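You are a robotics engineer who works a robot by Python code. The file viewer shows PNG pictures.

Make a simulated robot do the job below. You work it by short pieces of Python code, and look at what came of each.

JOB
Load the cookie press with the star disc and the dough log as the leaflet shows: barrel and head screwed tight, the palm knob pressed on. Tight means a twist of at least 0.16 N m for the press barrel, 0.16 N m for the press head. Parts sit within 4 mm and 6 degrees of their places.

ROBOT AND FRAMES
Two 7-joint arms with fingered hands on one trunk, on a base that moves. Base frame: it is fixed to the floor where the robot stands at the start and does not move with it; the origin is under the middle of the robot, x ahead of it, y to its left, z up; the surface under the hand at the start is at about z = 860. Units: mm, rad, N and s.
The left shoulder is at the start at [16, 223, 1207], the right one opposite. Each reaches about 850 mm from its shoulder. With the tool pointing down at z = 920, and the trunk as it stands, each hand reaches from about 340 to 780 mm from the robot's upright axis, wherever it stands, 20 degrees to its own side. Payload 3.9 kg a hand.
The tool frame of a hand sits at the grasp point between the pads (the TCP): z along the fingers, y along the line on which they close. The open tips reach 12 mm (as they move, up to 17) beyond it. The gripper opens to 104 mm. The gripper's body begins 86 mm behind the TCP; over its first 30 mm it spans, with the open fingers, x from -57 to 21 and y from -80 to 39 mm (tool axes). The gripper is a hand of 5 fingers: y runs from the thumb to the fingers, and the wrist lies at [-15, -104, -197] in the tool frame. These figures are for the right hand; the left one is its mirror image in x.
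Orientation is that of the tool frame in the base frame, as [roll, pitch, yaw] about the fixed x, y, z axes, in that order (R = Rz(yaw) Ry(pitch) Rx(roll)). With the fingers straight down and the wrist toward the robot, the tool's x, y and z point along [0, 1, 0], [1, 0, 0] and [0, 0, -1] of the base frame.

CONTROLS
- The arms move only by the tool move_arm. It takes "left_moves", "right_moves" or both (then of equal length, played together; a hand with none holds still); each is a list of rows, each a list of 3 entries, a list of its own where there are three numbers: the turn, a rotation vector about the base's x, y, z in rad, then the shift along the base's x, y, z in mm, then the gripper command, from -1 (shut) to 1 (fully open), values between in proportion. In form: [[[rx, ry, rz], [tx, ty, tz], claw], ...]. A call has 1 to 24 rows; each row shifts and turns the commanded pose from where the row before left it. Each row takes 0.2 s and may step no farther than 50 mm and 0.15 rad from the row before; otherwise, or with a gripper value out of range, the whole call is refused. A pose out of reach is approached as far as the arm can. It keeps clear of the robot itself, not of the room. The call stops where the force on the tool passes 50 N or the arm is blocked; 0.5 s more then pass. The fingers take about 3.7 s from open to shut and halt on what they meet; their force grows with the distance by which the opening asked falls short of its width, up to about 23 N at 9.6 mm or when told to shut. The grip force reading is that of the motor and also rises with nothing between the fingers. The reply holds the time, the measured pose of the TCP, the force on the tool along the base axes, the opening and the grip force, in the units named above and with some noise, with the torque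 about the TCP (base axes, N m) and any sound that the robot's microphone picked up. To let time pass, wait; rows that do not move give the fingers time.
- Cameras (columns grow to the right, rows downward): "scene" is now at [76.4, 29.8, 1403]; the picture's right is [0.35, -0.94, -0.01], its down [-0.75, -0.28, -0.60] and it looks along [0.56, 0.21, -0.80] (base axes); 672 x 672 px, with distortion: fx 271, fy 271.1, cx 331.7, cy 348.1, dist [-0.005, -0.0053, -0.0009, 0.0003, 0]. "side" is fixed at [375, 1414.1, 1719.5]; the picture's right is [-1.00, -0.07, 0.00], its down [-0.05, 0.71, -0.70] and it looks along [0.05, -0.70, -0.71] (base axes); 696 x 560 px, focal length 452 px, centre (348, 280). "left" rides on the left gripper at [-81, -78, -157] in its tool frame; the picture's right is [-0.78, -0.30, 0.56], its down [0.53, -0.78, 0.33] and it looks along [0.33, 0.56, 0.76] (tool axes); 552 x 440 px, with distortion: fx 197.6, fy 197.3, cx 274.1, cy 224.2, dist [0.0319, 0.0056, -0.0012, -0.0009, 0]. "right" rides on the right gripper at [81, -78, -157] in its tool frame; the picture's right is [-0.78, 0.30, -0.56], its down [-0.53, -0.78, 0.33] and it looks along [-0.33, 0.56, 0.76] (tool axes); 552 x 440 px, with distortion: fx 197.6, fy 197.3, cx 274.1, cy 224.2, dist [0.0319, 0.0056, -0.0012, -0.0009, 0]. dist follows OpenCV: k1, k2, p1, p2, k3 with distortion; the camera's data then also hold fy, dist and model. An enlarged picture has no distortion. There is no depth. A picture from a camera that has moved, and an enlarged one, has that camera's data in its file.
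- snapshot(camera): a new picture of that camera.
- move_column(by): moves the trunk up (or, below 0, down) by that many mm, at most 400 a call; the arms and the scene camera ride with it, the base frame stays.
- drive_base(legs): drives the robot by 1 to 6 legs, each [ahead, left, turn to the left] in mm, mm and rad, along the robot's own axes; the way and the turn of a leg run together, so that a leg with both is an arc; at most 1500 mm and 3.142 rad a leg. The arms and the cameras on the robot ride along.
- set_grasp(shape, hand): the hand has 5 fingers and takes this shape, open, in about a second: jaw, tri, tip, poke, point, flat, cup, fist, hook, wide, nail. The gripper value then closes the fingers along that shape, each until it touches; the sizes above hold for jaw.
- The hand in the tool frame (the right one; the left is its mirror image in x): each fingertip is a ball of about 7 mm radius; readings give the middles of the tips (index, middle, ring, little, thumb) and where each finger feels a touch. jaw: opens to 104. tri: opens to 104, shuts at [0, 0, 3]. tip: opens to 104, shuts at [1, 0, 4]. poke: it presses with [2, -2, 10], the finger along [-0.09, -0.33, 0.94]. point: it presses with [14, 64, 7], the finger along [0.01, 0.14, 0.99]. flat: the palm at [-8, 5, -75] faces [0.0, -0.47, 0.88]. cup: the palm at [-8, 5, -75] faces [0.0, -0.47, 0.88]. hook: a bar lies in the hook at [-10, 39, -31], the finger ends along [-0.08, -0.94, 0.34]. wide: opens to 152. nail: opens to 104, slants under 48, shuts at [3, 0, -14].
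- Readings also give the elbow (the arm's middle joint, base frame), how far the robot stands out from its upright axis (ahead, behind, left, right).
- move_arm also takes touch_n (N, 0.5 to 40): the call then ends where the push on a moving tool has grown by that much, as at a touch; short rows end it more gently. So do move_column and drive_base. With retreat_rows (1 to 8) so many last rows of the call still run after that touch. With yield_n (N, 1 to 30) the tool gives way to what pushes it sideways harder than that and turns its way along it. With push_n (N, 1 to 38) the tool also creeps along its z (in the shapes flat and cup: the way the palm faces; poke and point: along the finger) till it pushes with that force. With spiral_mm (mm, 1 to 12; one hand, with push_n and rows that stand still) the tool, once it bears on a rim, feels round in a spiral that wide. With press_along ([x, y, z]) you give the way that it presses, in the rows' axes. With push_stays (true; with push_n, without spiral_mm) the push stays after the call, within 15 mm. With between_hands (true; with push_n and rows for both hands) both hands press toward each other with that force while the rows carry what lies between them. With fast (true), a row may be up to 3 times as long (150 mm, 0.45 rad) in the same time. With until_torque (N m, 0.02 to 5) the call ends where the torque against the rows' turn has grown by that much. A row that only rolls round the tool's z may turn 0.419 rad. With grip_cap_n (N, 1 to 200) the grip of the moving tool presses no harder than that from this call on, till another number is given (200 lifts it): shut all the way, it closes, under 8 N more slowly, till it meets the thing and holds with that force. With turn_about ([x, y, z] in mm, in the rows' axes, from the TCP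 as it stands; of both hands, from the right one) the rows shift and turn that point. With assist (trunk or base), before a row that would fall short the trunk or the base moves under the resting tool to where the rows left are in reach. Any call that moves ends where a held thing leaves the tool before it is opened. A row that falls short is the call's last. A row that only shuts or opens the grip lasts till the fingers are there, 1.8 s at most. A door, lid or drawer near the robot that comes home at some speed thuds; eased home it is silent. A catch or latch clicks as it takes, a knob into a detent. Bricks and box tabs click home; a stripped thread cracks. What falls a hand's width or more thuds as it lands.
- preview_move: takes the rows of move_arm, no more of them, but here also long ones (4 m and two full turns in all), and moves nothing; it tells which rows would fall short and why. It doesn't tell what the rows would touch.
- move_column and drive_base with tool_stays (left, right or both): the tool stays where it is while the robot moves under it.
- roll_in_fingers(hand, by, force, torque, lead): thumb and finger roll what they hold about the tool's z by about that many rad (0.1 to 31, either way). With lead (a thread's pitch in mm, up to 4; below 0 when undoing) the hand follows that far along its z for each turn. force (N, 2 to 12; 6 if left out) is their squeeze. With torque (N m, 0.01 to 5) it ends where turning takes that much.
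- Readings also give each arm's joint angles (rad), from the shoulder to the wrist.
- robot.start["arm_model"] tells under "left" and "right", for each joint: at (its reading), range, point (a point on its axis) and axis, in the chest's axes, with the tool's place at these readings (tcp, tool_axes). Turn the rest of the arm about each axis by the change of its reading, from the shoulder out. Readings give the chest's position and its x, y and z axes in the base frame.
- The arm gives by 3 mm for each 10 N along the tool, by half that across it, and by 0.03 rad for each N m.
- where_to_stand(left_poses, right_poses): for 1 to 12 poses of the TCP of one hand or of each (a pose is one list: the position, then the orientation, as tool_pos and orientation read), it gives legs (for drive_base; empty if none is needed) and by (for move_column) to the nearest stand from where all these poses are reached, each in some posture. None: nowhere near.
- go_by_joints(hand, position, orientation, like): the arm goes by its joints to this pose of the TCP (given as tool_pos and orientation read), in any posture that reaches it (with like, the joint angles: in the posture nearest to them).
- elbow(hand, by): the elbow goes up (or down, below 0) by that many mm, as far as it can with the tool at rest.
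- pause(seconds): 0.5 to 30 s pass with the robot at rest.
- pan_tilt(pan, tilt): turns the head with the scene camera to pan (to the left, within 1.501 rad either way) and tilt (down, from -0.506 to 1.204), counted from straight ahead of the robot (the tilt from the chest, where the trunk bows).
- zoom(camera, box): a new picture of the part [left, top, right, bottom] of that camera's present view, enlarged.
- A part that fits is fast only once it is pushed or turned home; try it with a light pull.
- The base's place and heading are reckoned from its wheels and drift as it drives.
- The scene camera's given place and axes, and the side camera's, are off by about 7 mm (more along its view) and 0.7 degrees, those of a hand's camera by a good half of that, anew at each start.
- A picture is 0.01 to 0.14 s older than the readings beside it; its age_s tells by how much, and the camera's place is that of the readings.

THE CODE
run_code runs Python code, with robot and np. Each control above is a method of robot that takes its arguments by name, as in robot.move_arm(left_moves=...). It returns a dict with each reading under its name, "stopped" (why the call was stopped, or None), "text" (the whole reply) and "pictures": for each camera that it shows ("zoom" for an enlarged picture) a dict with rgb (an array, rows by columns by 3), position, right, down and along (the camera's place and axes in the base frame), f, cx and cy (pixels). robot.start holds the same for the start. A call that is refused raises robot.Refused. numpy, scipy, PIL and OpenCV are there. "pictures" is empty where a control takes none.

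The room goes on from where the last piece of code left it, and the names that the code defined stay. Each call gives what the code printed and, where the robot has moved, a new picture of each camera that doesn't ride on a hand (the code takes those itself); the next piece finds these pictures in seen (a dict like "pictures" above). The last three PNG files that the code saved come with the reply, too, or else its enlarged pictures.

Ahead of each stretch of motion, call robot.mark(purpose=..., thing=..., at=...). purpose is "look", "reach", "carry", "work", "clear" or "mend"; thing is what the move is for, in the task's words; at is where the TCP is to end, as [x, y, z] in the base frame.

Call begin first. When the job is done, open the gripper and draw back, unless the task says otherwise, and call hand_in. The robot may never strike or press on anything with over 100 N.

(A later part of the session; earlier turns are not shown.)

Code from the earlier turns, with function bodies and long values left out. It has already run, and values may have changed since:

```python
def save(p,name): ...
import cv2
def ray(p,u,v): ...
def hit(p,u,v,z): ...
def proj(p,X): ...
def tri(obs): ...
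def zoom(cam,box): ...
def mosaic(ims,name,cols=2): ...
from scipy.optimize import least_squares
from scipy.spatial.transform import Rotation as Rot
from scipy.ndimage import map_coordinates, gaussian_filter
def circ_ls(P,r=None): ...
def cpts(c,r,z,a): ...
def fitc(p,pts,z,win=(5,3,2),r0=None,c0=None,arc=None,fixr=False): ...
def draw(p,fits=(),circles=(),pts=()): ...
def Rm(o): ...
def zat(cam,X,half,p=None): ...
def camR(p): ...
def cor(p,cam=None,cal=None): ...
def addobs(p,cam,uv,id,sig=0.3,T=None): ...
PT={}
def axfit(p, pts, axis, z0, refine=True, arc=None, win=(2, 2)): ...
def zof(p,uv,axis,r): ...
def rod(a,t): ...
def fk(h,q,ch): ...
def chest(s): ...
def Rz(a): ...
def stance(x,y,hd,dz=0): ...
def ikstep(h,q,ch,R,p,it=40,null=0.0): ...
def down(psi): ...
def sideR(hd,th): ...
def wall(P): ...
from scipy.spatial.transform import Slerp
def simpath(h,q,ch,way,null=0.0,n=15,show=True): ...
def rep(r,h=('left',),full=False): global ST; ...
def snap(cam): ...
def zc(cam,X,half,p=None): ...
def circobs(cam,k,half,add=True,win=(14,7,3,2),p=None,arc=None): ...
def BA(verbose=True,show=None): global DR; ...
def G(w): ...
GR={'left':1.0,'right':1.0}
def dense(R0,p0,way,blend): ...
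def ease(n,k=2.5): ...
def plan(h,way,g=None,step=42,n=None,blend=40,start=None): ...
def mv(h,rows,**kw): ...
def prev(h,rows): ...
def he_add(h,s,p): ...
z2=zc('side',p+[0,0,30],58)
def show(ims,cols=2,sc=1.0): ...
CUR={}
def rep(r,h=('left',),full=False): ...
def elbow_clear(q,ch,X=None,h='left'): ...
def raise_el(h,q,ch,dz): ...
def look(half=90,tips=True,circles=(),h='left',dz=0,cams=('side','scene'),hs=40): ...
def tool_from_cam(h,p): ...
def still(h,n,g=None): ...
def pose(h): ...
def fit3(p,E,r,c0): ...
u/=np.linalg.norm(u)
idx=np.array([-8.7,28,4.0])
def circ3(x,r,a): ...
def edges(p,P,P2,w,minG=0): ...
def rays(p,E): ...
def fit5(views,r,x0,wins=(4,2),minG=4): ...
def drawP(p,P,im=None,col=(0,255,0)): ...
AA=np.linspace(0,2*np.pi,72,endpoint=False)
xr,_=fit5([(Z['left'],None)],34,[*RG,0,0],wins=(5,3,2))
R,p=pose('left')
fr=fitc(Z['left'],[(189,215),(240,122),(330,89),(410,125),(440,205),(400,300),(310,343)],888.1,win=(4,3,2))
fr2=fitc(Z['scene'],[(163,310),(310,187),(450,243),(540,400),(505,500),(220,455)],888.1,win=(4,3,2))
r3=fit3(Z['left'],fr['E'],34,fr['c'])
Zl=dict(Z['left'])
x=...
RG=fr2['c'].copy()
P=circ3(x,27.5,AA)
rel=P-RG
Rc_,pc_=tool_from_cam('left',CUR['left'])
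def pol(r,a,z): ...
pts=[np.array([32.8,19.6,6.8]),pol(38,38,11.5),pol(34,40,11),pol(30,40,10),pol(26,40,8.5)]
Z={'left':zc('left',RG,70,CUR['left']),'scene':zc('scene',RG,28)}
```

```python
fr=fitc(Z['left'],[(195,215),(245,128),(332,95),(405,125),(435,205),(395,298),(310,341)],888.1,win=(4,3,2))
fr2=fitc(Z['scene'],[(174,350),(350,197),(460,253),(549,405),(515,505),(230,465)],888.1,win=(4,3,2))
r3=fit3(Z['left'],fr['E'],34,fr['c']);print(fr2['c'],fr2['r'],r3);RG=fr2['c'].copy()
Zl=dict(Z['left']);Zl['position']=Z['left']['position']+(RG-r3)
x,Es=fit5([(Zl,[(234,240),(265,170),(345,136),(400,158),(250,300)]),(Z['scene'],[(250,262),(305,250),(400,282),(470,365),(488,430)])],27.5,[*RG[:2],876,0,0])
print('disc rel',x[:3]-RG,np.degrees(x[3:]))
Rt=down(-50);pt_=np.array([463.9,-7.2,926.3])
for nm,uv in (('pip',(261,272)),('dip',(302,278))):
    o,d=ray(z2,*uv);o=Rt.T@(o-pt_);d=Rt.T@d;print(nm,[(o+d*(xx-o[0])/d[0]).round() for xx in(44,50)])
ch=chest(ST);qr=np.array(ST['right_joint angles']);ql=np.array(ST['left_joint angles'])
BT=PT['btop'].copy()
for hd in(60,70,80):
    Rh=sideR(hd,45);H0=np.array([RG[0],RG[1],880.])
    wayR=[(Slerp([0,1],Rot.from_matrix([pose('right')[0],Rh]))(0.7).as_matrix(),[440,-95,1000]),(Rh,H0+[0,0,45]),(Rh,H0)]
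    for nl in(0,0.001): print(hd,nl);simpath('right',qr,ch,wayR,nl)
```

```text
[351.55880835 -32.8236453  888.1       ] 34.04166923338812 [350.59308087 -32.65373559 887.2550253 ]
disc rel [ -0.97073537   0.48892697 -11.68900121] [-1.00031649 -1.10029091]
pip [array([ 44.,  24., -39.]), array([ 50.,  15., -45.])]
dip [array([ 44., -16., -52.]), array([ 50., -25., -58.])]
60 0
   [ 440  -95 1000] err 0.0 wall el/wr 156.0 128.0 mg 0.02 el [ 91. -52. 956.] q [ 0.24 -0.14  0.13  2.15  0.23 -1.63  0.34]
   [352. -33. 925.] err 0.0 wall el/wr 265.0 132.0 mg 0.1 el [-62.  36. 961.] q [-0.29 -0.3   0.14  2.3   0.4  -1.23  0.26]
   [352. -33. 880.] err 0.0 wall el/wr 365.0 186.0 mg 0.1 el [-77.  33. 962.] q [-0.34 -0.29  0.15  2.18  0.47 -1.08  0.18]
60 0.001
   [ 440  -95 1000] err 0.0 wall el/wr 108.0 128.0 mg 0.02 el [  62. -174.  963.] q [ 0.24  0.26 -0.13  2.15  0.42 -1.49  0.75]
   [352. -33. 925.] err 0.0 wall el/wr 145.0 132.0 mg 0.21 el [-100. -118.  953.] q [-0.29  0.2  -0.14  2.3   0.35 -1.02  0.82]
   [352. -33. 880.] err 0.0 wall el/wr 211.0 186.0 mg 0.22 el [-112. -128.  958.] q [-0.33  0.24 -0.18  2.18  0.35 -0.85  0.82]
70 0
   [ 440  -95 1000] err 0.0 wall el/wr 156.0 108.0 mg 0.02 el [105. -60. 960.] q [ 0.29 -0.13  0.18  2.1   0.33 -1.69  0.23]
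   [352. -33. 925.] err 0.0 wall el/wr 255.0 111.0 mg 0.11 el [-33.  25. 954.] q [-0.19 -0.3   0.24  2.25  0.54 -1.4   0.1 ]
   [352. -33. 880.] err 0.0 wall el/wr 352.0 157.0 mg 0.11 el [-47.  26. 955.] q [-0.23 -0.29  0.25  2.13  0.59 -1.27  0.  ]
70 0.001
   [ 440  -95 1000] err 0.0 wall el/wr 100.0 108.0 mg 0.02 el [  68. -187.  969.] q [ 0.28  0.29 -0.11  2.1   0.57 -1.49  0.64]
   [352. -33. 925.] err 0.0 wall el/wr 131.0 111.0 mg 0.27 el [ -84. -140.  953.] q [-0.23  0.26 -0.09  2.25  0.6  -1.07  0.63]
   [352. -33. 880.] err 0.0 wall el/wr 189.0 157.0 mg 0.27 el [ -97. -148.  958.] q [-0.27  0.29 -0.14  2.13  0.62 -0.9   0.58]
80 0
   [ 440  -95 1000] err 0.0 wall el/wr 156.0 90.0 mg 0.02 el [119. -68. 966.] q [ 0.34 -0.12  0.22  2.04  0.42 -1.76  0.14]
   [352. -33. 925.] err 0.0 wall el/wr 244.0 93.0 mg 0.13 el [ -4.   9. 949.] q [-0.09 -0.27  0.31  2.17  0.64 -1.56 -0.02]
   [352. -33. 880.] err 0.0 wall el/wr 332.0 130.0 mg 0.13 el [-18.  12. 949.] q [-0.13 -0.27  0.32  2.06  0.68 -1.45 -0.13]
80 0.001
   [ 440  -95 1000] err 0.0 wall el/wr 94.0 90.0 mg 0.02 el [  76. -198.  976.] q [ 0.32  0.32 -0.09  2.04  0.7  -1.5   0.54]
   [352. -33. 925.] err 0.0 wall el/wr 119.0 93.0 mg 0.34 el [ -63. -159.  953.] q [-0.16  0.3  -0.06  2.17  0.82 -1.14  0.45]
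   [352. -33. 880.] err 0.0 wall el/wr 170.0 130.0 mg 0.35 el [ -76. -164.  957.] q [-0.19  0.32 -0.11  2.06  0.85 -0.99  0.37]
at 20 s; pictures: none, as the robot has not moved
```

```python
def segd(a0,a1,b0,b1):
    t=np.linspace(0,1,12)[:,None];A=a0+(a1-a0)*t;d=b1-b0;s=np.clip(((A-b0)@d)/max(d@d,1e-9),0,1)[:,None];return np.linalg.norm(A-b0-d*s,axis=1).min()
def caps(h,q,ch,w=80):
    R,p,P,A=fk(h,q,ch);m=np.array([-1,1,1]) if h=='left' else 1;T=lambda v:p+R@(np.array(v,float)*m)
    return {'upper':(P[1],P[3],52),'elbow':(P[3]-25*A[3],P[3]+25*A[3],52),'fore':(P[3],P[5],42),'wrist':(P[5]-20*A[5],P[5]+20*A[5],42),'flange':(P[5],T([-15,-45,-120]),34),'palm':(T([-15,-45,-120]),T([-15,15,-85]),36),'cam':(T([81,-84,-168]),T([81,-84,-168]),28),'brk':(T([81,-84,-168]),T([10,-65,-150]),10),'fing':(T([0,w/2+10,-40]),T([0,w/2+7,0]),17),'curl':(T([-36,25,-38]),T([-32,-10,-48]),16),'thumb':(T([0,-30,-90]),T([0,-w/2-8,0]),13)}
def playrows(h,rows,q,ch,start=None,null=0.0005):
    R,p=start or pose(h);Q=[]
    for r in rows:
        R=Rot.from_rotvec(r[0]).as_matrix()@R;p=p+r[1];q,e,P,mg=ikstep(h,q,ch,R,p,12,null);Q.append(q)
    return Q
def check(rl=None,rr=None,verbose=False):
    ch=chest(ST);n=len(rl or rr);rl=rl or still('left',n);rr=rr or still('right',n)
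    QL=playrows('left',rl,np.array(ST['left_joint angles']),ch);QR=playrows('right',rr,np.array(ST['right_joint angles']),ch);best=[]
    for i,(a,b) in enumerate(zip(QL,QR)):
        ca,cb=caps('left',a,ch),caps('right',b,ch)
        d=min((segd(x[0],x[1],y[0],y[1])-x[2]-y[2],k,l) for k,x in ca.items() for l,y in cb.items())
        wl=min((min(wall(y[0])[0],wall(y[1])[0])-y[2],l) for l,y in cb.items())
        rd=min((segd(PT['rod'],PT['pl'],x[0],x[1])-x[2]-5,k) for k,x in ca.items())
        best.append((d,wl,rd))
        if verbose: print(i,round(d[0]),d[1:],round(wl[0]),wl[1],round(rd[0]),rd[1])
    f=lambda t:(round(t[0]),)+t[1:]
    print('arms',f(min(b[0] for b in best)),'wall',f(min(b[1] for b in best)),'rod',f(min(b[2] for b in best)),'end elbows',fk('left',QL[-1],ch)[2][3].round(),fk('right',QR[-1],ch)[2][3].round())
Rh=sideR(65,41);H0=np.array([RG[0],RG[1],879.7])
wayR=[(Slerp([0,1],Rot.from_matrix([pose('right')[0],Rh]))(0.7).as_matrix(),[440,-90,1000]),(Rh,H0+[0,0,38])]
Rb=down(-35)
wayL=[(down(-50),[385,50,975]),(down(-42),[560,70,1040]),(Rb,[BT[0],BT[1],1025])]
rl=plan('left',wayL,G(78),n=15,blend=60);rr=plan('right',wayR,G(92),n=15,blend=60)
check(rl,rr,True);print(robot.preview_move(left_moves=rl,right_moves=rr)['text'])
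```

```text
0 79 ('cam', 'elbow') 63 curl 118 fore
1 82 ('cam', 'elbow') 65 curl 131 fore
2 109 ('cam', 'elbow') 55 elbow 150 fore
3 123 ('palm', 'thumb') 50 elbow 168 fore
4 102 ('palm', 'thumb') 51 elbow 183 fore
5 96 ('fing', 'thumb') 56 elbow 198 fore
6 92 ('cam', 'cam') 59 wrist 212 fore
7 87 ('cam', 'cam') 57 wrist 223 upper
8 99 ('cam', 'cam') 58 wrist 223 upper
9 121 ('cam', 'cam') 63 wrist 221 upper
10 148 ('cam', 'cam') 71 wrist 214 elbow
11 179 ('thumb', 'fing') 81 wrist 204 elbow
12 201 ('thumb', 'fing') 93 wrist 196 elbow
13 223 ('thumb', 'fing') 101 wrist 192 elbow
14 234 ('thumb', 'fing') 105 wrist 190 elbow
arms (79, 'cam', 'elbow') wall (50, 'elbow') rod (118, 'fore') end elbows [ 404.  286. 1242.] [-96. -80. 949.]
every row is in reach
left fingertips at the last pose, as now bent (base frame): [[685.0, -48.0, 1021.0], [696.0, -33.0, 1021.0], [676.0, 0.0, 1080.0], [682.0, 10.0, 1087.0], [644.0, -8.0, 1022.0]]
right fingertips at the last pose, as now bent (base frame): [[405.0, -51.0, 922.0], [401.0, -61.0, 909.0], [395.0, -74.0, 898.0], [383.0, -95.0, 899.0], [297.0, -6.0, 918.0]]
at 20 s; pictures: scene, side
```

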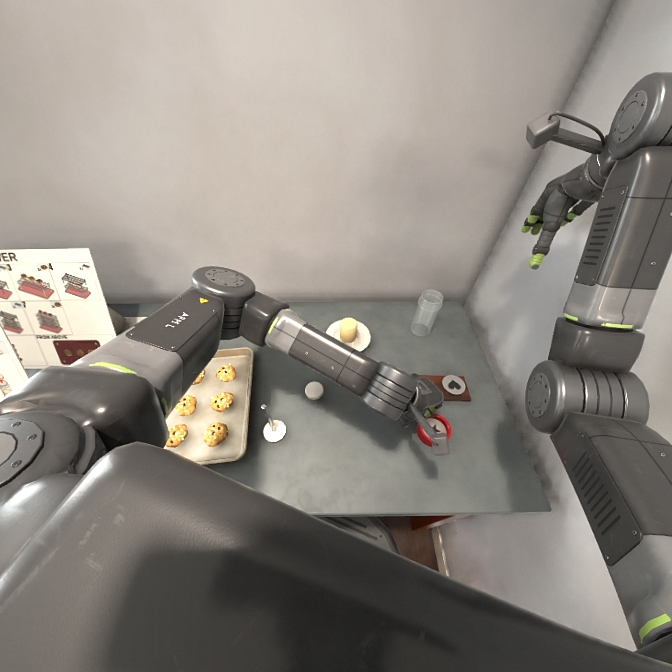

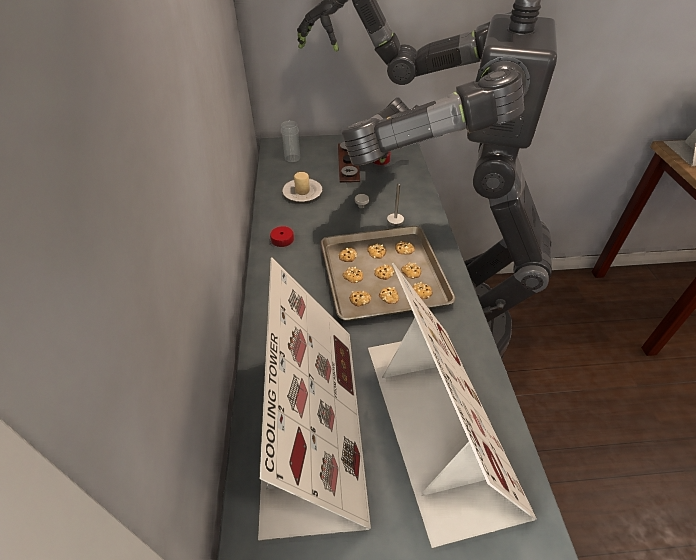

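```python
def mv2(rl,rr,**kw):
    r=robot.move_arm(left_moves=rl,right_moves=rr,**kw);GR['left']=rl[-1][2];GR['right']=rr[-1][2];rep(r,('left','right'));return r
robot.mark(purpose='reach',thing='press barrel (left hand) and ring (right hand)',at=[BT[0],BT[1],984])
rep(robot.set_grasp(shape='tri',hand='right'),('right',))
r=mv2(rl[:4],rr[:4]);wd=wall(ST['right_elbow'])[0];print('elbow-wall',wd)
if r['stopped'] is None and wd>110: mv2(rl[4:],rr[4:]);print(wall(ST['right_elbow']),ST['right_fingertips'])
```

```text
t 20.9 stopped: None {}
  right [569.0, -122.7, 1206.7] [-3.14, 0.003, 1.348] F [-0.5, 0.5, -0.5] T [0.02, -0.01, -0.02] w 102.2 ff 0.1 el [290.2, -126.2, 1155.2] q [1.164, -0.033, -0.166, 1.468, 0.056, -1.983, 0.183]
t 22.3 stopped: None {"left joints allow a turn about the tool's z of": [3.665, -2.094], "right joints allow a turn about the tool's z of": [2.618, -2.443]}
  left [399.0, 49.8, 975.8] [-3.139, -0.001, 0.709] F [0.1, 0.1, -0.3] T [0.04, 0.03, -0.01] w 77.1 ff 0.0 el [405.6, 433.5, 1213.1] q [1.41, 0.497, -1.719, 2.091, 0.747, -1.129, 1.148]
  right [521.4, -111.6, 1132.2] [3.127, -0.209, 1.297] F [-0.4, -0.1, -0.3] T [0.03, 0.05, 0.04] w 92.5 ff 0.1 el [231.7, -177.2, 1075.1] q [0.88, 0.168, -0.25, 1.805, 0.36, -1.909, 0.517]
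elbow-wall 113.993154
t 25.7 stopped: None {"left joints allow a turn about the tool's z of": [0.524, -0.873], "right joints allow a turn about the tool's z of": [0.873, -0.524]}
  left [667.5, -25.3, 1024.5] [-3.141, -0.005, 0.956] F [-0.3, 0.1, -0.2] T [-0.06, -0.01, 0.01] w 77.1 ff 0.0 el [407.2, 286.8, 1242.1] q [1.499, 0.054, -1.588, 0.812, 1.253, -0.913, 0.471]
  right [349.8, -33.0, 920.8] [3.141, -0.855, 1.136] F [0.1, 0.3, 0.4] T [0.01, 0.0, -0.04] w 92.5 ff 0.0 el [-103.5, -122.9, 957.4] q [-0.305, 0.227, -0.082, 2.25, 0.572, -0.956, 0.675]
[214.87257] [[9.4, 53.6, 3.6], [-8.4, 52.5, 4.1], [-24.2, -8.3, -54.9], [-37.1, -8.1, -63.1], [0.1, -54.3, 2.6]]
at 26 s; pictures: scene, side
```

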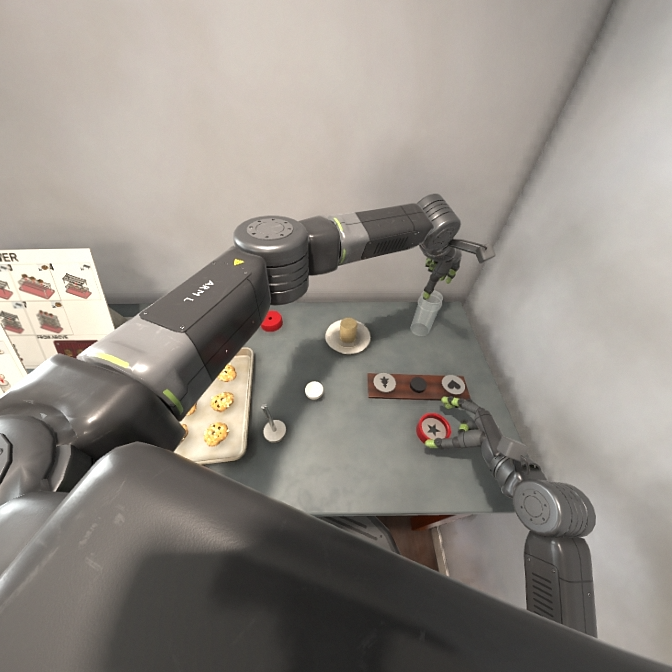

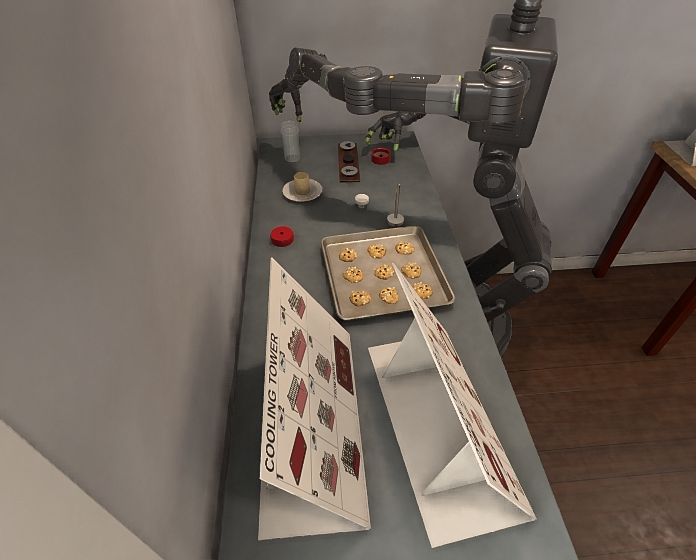

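```python
def tipsW(h):
    R,p=pose(h);return p+np.array(ST[h+'_fingertips'])@R.T
zr=zc('right',RG,80,CUR['right']);zl=zc('left',BT,80,CUR['left']);zs=zc('side',RG+[0,0,30],40);zsb=zc('side',BT,40)
fr=fitc(zr,None,888.1,r0=34,c0=RG,win=(6,3,2));r3=fit3(zr,fr['E'],34,fr['c']);print('ring',r3,fr['n'],fr['r'],RG,pose('right')[1],tool_from_cam('right',CUR['right'])[1])
fb=fitc(zl,None,BT[2],r0=28.3,c0=BT,win=(6,3,2));print('barrel',fb['c'],fb['r'],fb['n'],BT,pose('left')[1],tool_from_cam('left',CUR['left'])[1])
show([draw(zr,[fr],pts=tipsW('right')),draw(zl,[fb],pts=tipsW('left')),draw(zs,pts=tipsW('right'),circles=[(RG,34)]),draw(zsb,pts=tipsW('left'),circles=[(BT,28.3)])])
```

```text
ring [352.63376865 -32.85254117 887.77067665] 101 33.93906634015151 [351.55880835 -32.8236453  888.1       ] [350.2060693  -33.37093447 920.92690311] [350.6121386  -33.74186894 921.05380623]
barrel [667.5301968  -24.47814406 988.60001574] 27.225729068033242 88 [667.93516444 -24.22423536 988.60001574] [ 666.95525563  -25.14429871 1023.4565421 ] [ 666.41051126  -24.98859741 1022.4130842 ]
at 26 s; pictures: v11.png
```

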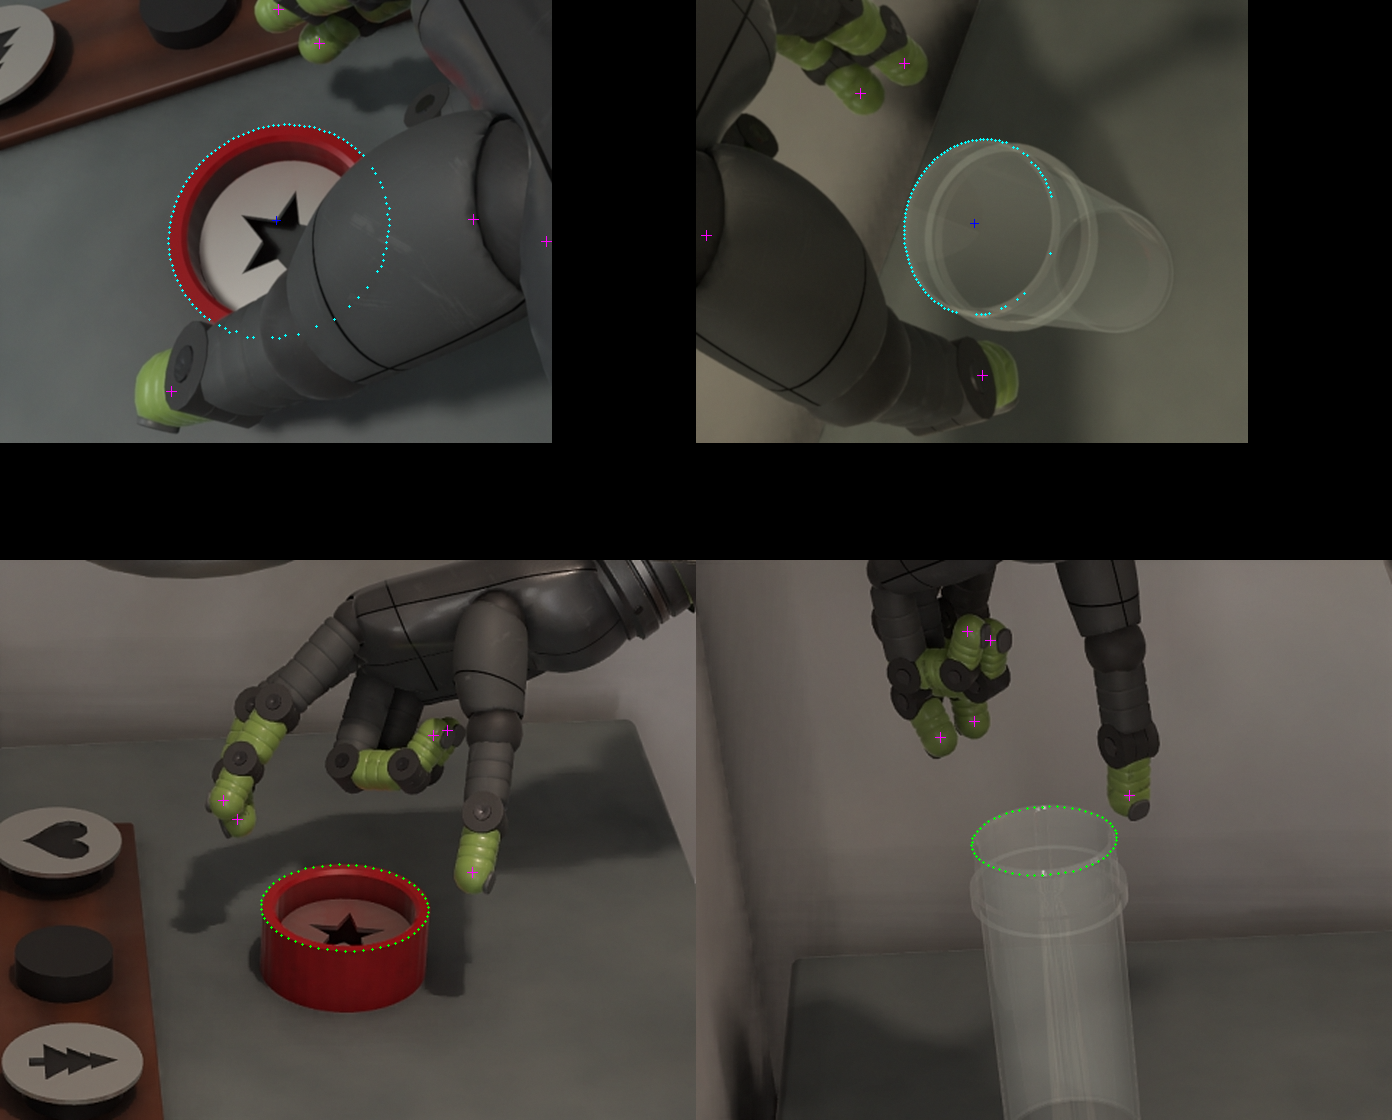

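```python
R,p=pose('right')
for nm,uv in (('pip',(342,201)),('dip',(403,207))):
    o,d=ray(zs,*uv);o=R.T@(o-p);d=R.T@d;print(nm,[((o+d*(xx-o[0])/d[0]).round(),(R@(o+d*(xx-o[0])/d[0])).round()) for xx in(-17,-21)])
hv=np.array([np.cos(np.radians(65)),np.sin(np.radians(65)),0])
H0=np.array([352.1,-32.8,880.0])-1.3*hv-0.4*Rh[:,1]
tb=np.array([668.0,-24.3,984.3])-0.5*Rb[:,1]
rl=plan('left',[(Rb,tb)],G(70),n=5);rr=plan('right',[(Rh,H0)],G(80),n=5)
mv2(rl,rr);print(tb,pose('left')[1],H0,pose('right')[1])
zr=zc('right',RG,80,CUR['right']);zl=zc('left',BT,80,CUR['left']);zs=zc('side',RG,30);zsb=zc('side',BT,30)
show([draw(zr,pts=tipsW('right'),circles=[(RG,34)]),draw(zl,pts=tipsW('left'),circles=[(BT,28.3)]),draw(zs,pts=tipsW('right'),circles=[(RG,34)]),draw(zsb,pts=tipsW('left'),circles=[(BT,28.3)])])
```

```text
pip [(array([-17.,  22., -33.]), array([  5., -42.,   9.])), (array([-21.,  24., -34.]), array([  5., -46.,   7.]))]
dip [(array([-17.,  -4., -37.]), array([-20., -34.,  11.])), (array([-21.,  -2., -38.]), array([-20., -38.,   9.]))]
t 27.6 stopped: None {"left joints allow a turn about the tool's z of": [0.524, -0.873], "right joints allow a turn about the tool's z of": [0.698, -0.524]}
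  left [667.6, -24.4, 985.0] [3.141, -0.004, 0.965] F [0.0, -0.2, -0.3] T [-0.01, -0.01, -0.02] w 70.3 ff 0.0 el [400.5, 285.4, 1221.3] q [1.433, 0.04, -1.597, 0.775, 1.211, -0.857, 0.48]
  right [350.9, -33.9, 878.6] [-3.139, -0.855, 1.134] F [-0.5, 0.7, -0.4] T [-0.02, 0.02, -0.05] w 77.5 ff 0.1 el [-115.0, -123.2, 957.0] q [-0.332, 0.236, -0.106, 2.129, 0.609, -0.819, 0.599]
[667.59042398 -24.01321178 984.3       ] [666.71625279 -24.28030348 984.36208547] [351.18807314 -33.80915282 880.        ] [350.72108937 -33.99399658 878.58811461]
at 28 s; pictures: scene, side, v12.png
```

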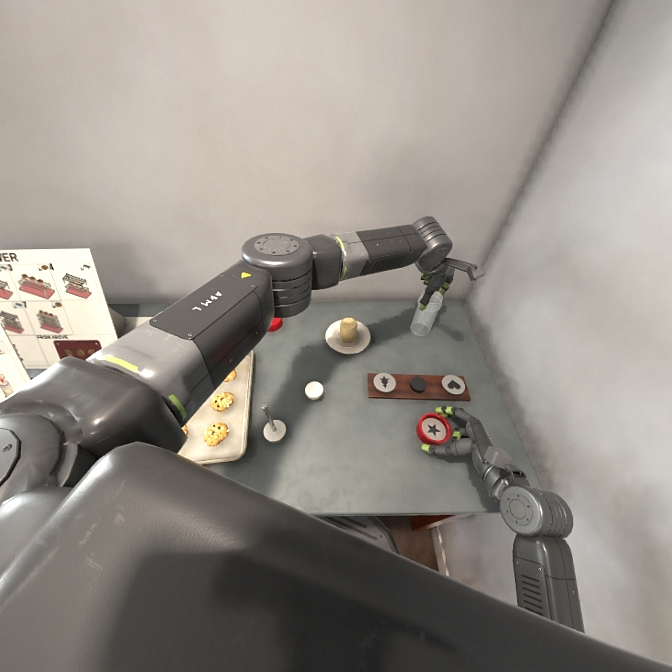

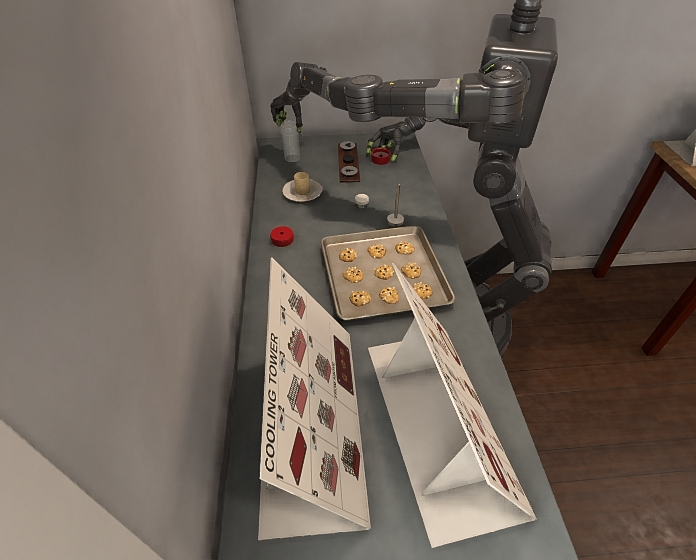

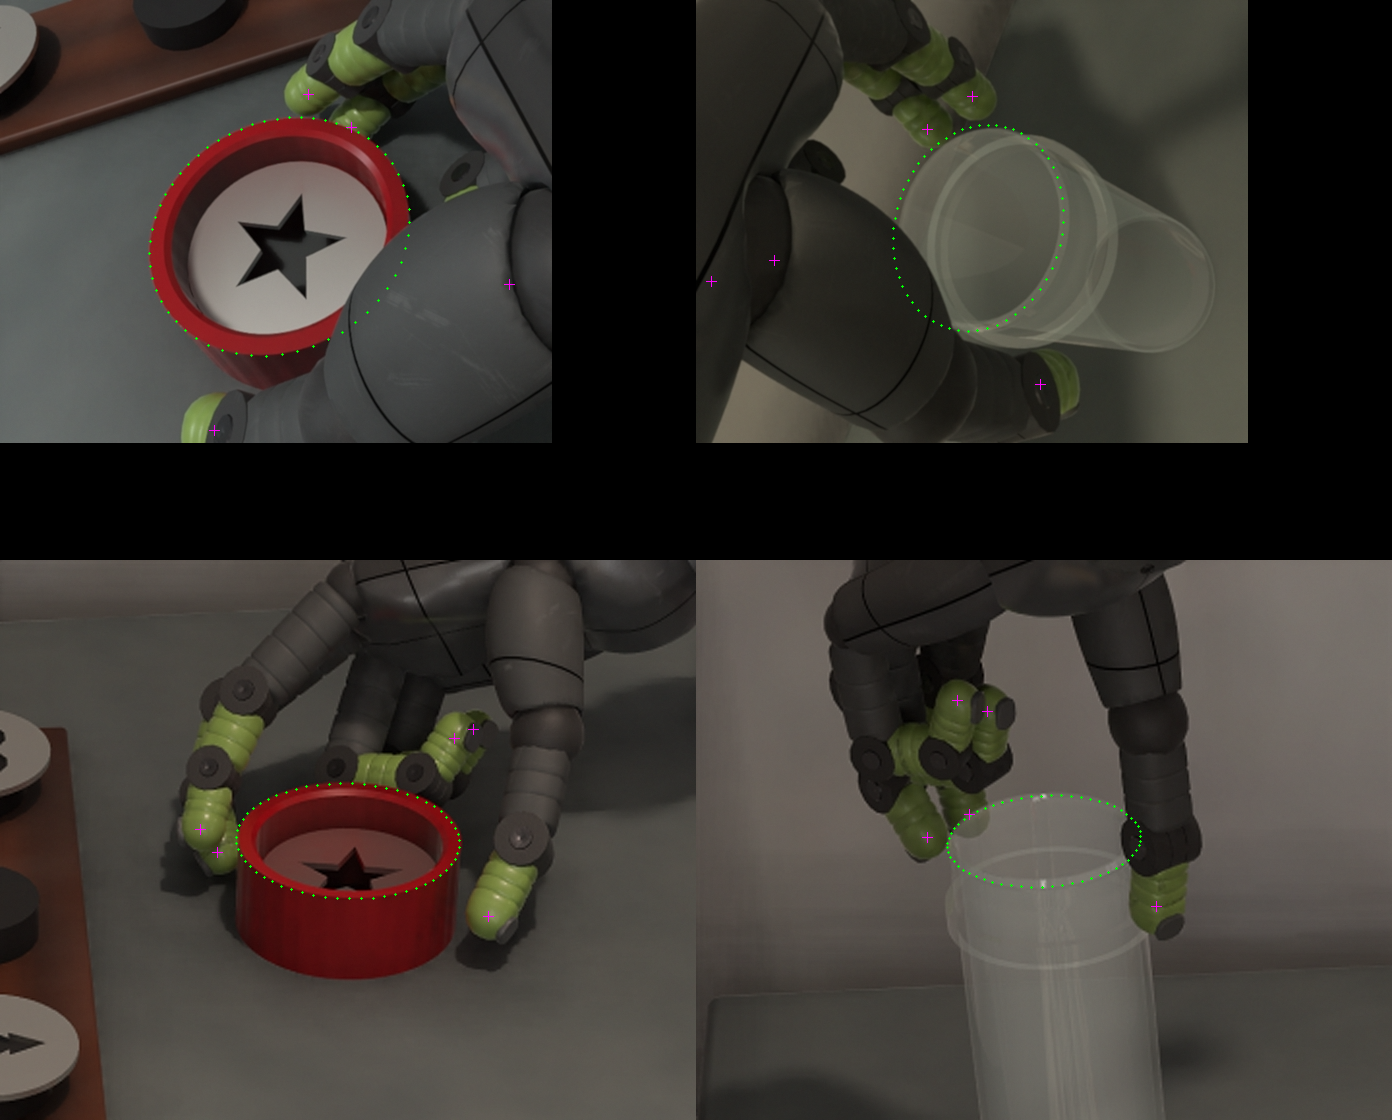

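```python
mv('left',still('left',1,G(60))+still('left',1,G(42)),grip_cap_n=8);print(ST['left_fingertips'])
HB=[200,160,360,288]
def hz(h='left',box=None):
    z=zoom(h,box or HB);z['cam']=h;return cor(z)
def intool(z,h='left'):
    R,p=tool_from_cam(h,z);q=dict(z);q['position']=R.T@(z['position']-p)
    for k in('right','down','along'): q[k]=R.T@z[k]
    return q
h0=hz();t0=intool(h0)
def barrel_pts(x,aa=AA):  # x: top centre, tilt
    R=Rot.from_rotvec([x[3],x[4],0]).as_matrix()
    return np.concatenate([np.array(x[:3])+cpts([0,0],r,dz,aa)@R.T for r,dz in((28.3,0),(28.3,-128))])
R,p=pose('left');PB=(barrel_pts([*BT,0,0])-p)@R
zsb=zc('side',BT-[0,0,50],40)
show([h0,drawP(t0,PB),drawP(zsb,barrel_pts([*BT,0,0]))])
```

```text
t 29.4 stopped: None {'left_mean force': [0.11, 0.08, -0.04], 'left_touch': [[-7.2, 25.7, 4.3], [7.5, 26.0, 3.6], None, None, [-0.2, -27.7, 2.6]], 'right_mean force': [-0.11, -0.01, 0.19], "left joints allow a turn about the tool's z of": [0.524, -0.873]}
  left [667.8, -24.1, 984.9] [3.141, -0.004, 0.965] F [0.2, 0.5, -0.1] T [0.01, 0.05, 0.01] w 48.8 ff 7.7 el [400.5, 285.4, 1221.3] q [1.433, 0.04, -1.597, 0.775, 1.211, -0.857, 0.48]
[[-9.7, 30.9, 3.9], [9.2, 31.5, 3.8], [24.6, -6.7, -61.2], [35.2, -8.1, -67.2], [1.1, -33.7, 2.9]]
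at 29 s; pictures: scene, side, v13.png
```

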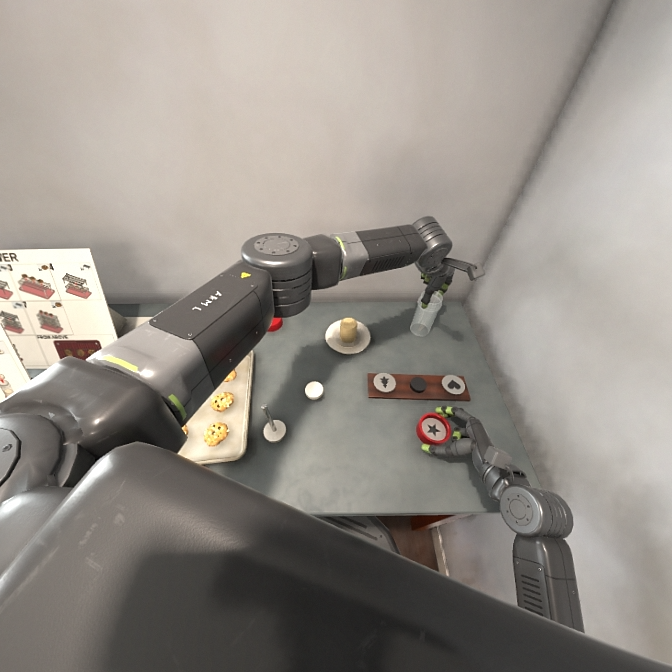

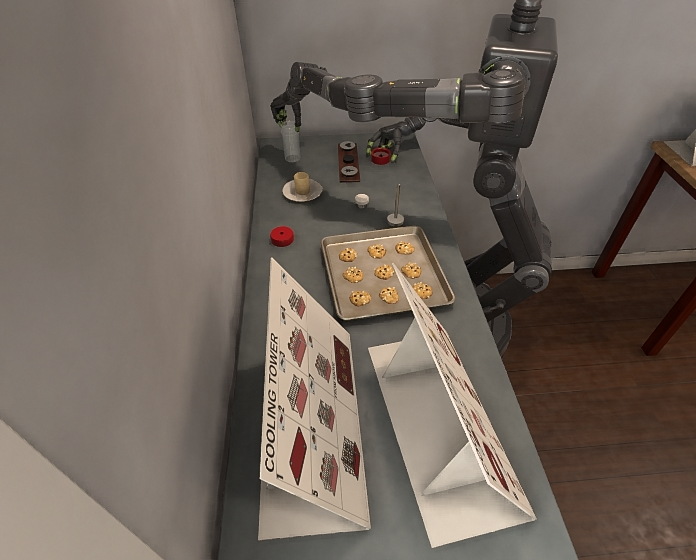

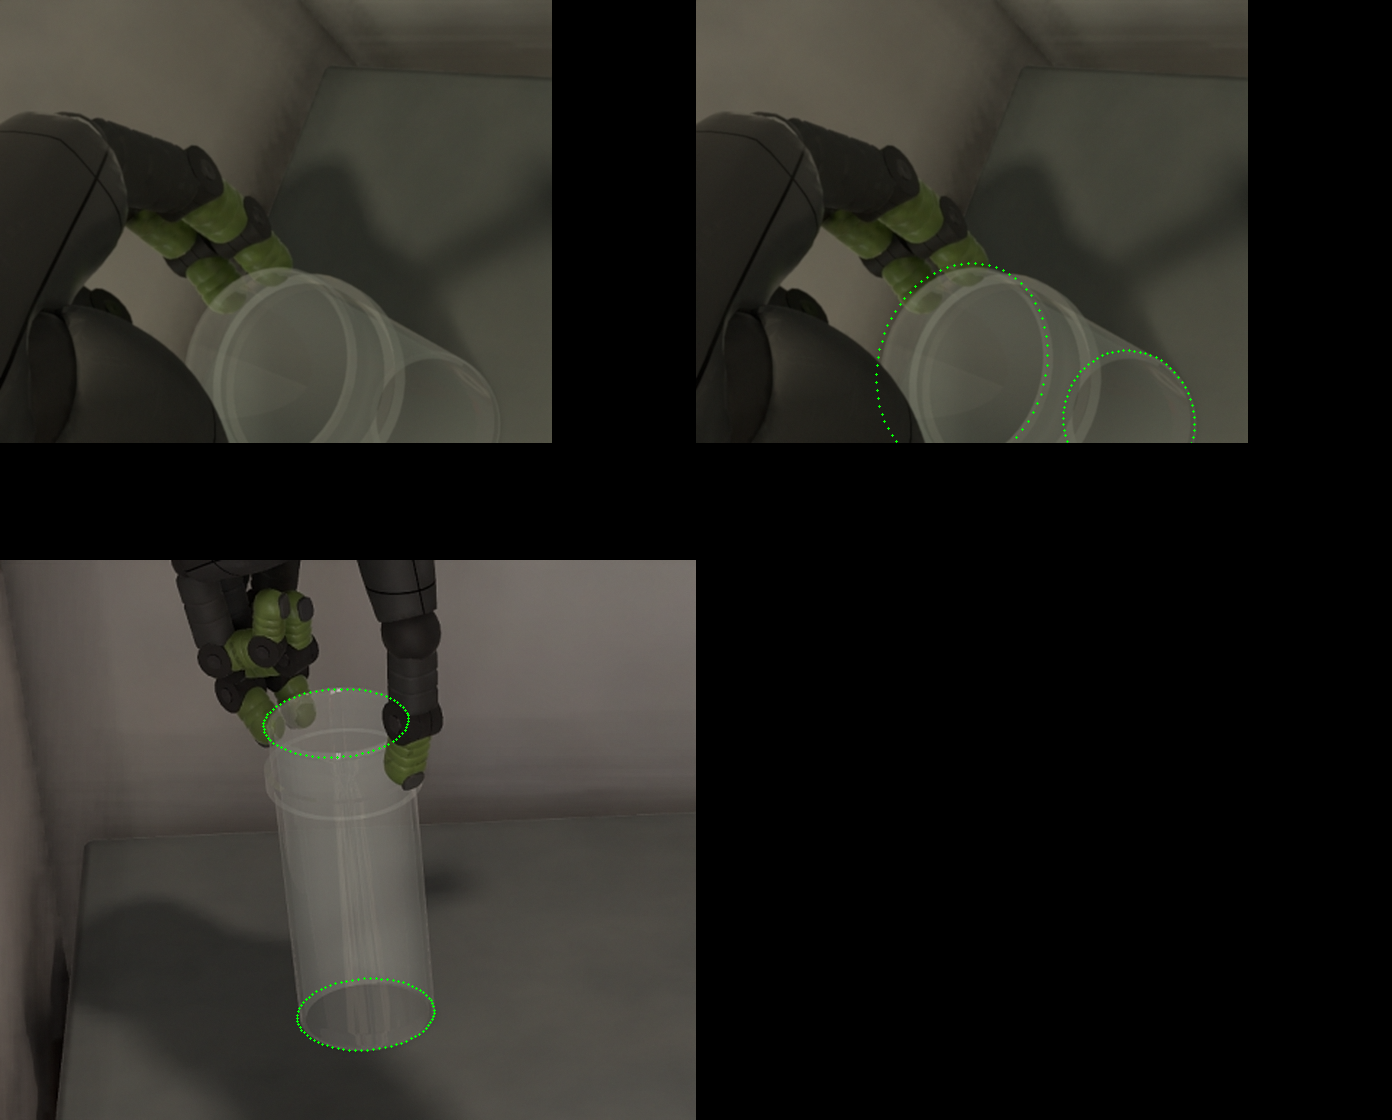

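```python
HB=[215,215,365,335]
h0=hz();t0=intool(h0)
robot.mark(purpose='carry',thing='press barrel',at=[RG[0],RG[1],1008])
mv('left',[[[0,0,0],[0,0,5],GR['left']],[[0,0,0],[-1,0,9],GR['left']]])
h1=hz();t1=intool(h1)
def enh(p,g=2.2):
    q=dict(p);im=p['rgb'].astype(float);m=np.median(im);q['rgb']=np.clip((im-m)*g+115,0,255).astype(np.uint8);return q
show([drawP(enh(t0),PB),drawP(enh(t1),PB)])
```

```text
t 30.3 stopped: None {'left_touch': [[-8.4, 26.6, 4.2], [8.5, 26.1, 3.9], None, None, [0.0, -29.8, 2.6]], "left joints allow a turn about the tool's z of": [0.524, -0.873]}
  left [666.8, -23.5, 999.4] [3.141, -0.004, 0.965] F [-0.4, -0.3, -1.3] T [0.0, -0.02, 0.04] w 49.1 ff 7.7 el [404.8, 287.5, 1231.2] q [1.456, 0.049, -1.587, 0.799, 1.213, -0.885, 0.487]
at 30 s; pictures: scene, side, v14.png
```

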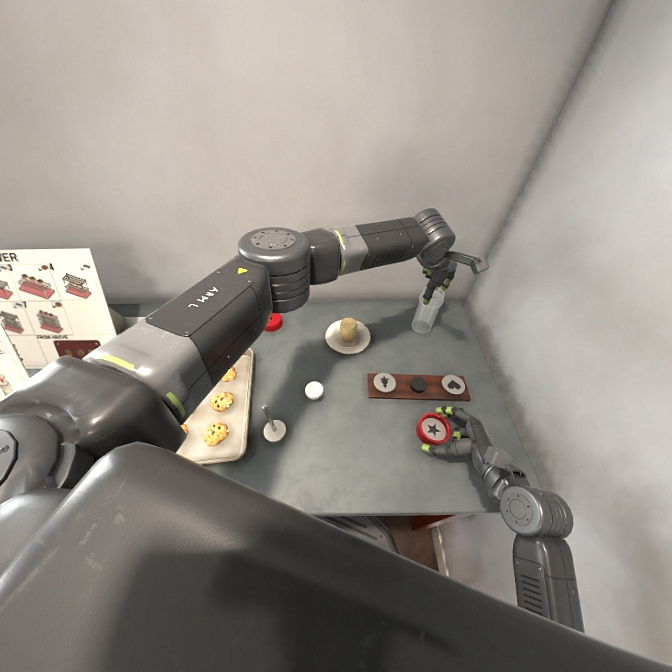

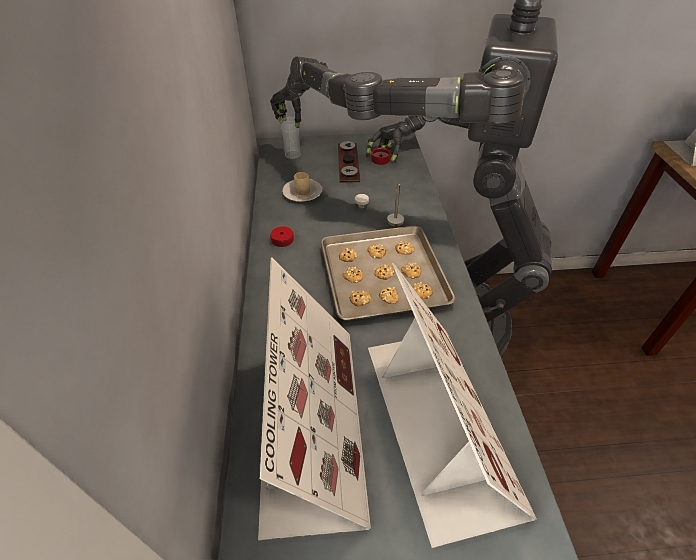

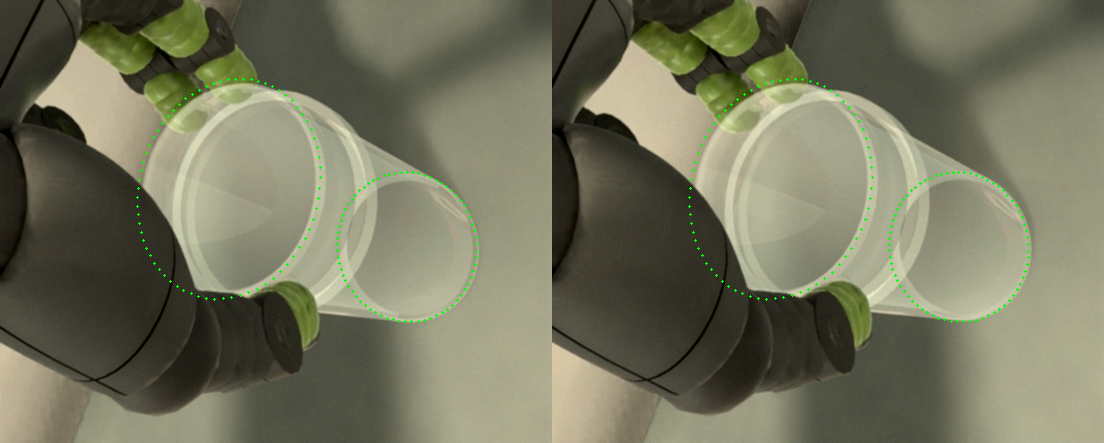

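```python
Rs0=down(-20);bt_tool=np.array([-0.8,-0.3,-3.5])
t4=np.array([RG[0],RG[1],0])-Rs0@bt_tool;t4[2]=1018
rows=plan('left',[(Rb,[640,-10,1040]),(Rs0,[385,20,1040]),(Rs0,t4+[0,0,16]),(Rs0,t4)],step=36,blend=35)
check(rows)
if prev('left',rows):
    mv('left',rows)
    h1=hz();t1=intool(h1)
    R,p=pose('left');PW=PB@R.T+p
    V={'scene':zc('scene',RG+[0,0,30],36),'side':zc('side',RG+[0,0,60],40),'right':zc('right',RG+[0,0,10],80,CUR['right'])}
    show([drawP(enh(t1),PB)]+[enh(v,1.6) for v in V.values()])
```

```text
arms (41, 'thumb', 'cam') wall (102, 'wrist') rod (181, 'elbow') end elbows [ 404.  282. 1250.] [-111. -138.  959.]
13 rows: every row is in reach
t 33.9 stopped: None {'left_touch': [[-8.5, 25.6, 3.7], [8.5, 26.1, 4.0], None, None, [-0.4, -29.0, 2.5]], "left joints allow a turn about the tool's z of": [4.189, -1.571]}
  left [352.4, -29.6, 1019.7] [3.14, 0.006, 1.214] F [0.0, 0.4, -0.2] T [0.01, -0.02, 0.02] w 49.1 ff 8.3 el [404.7, 286.0, 1259.4] q [1.546, 0.044, -1.716, 1.957, 0.86, -1.595, 1.822]
at 34 s; pictures: scene, side, v15.png
```

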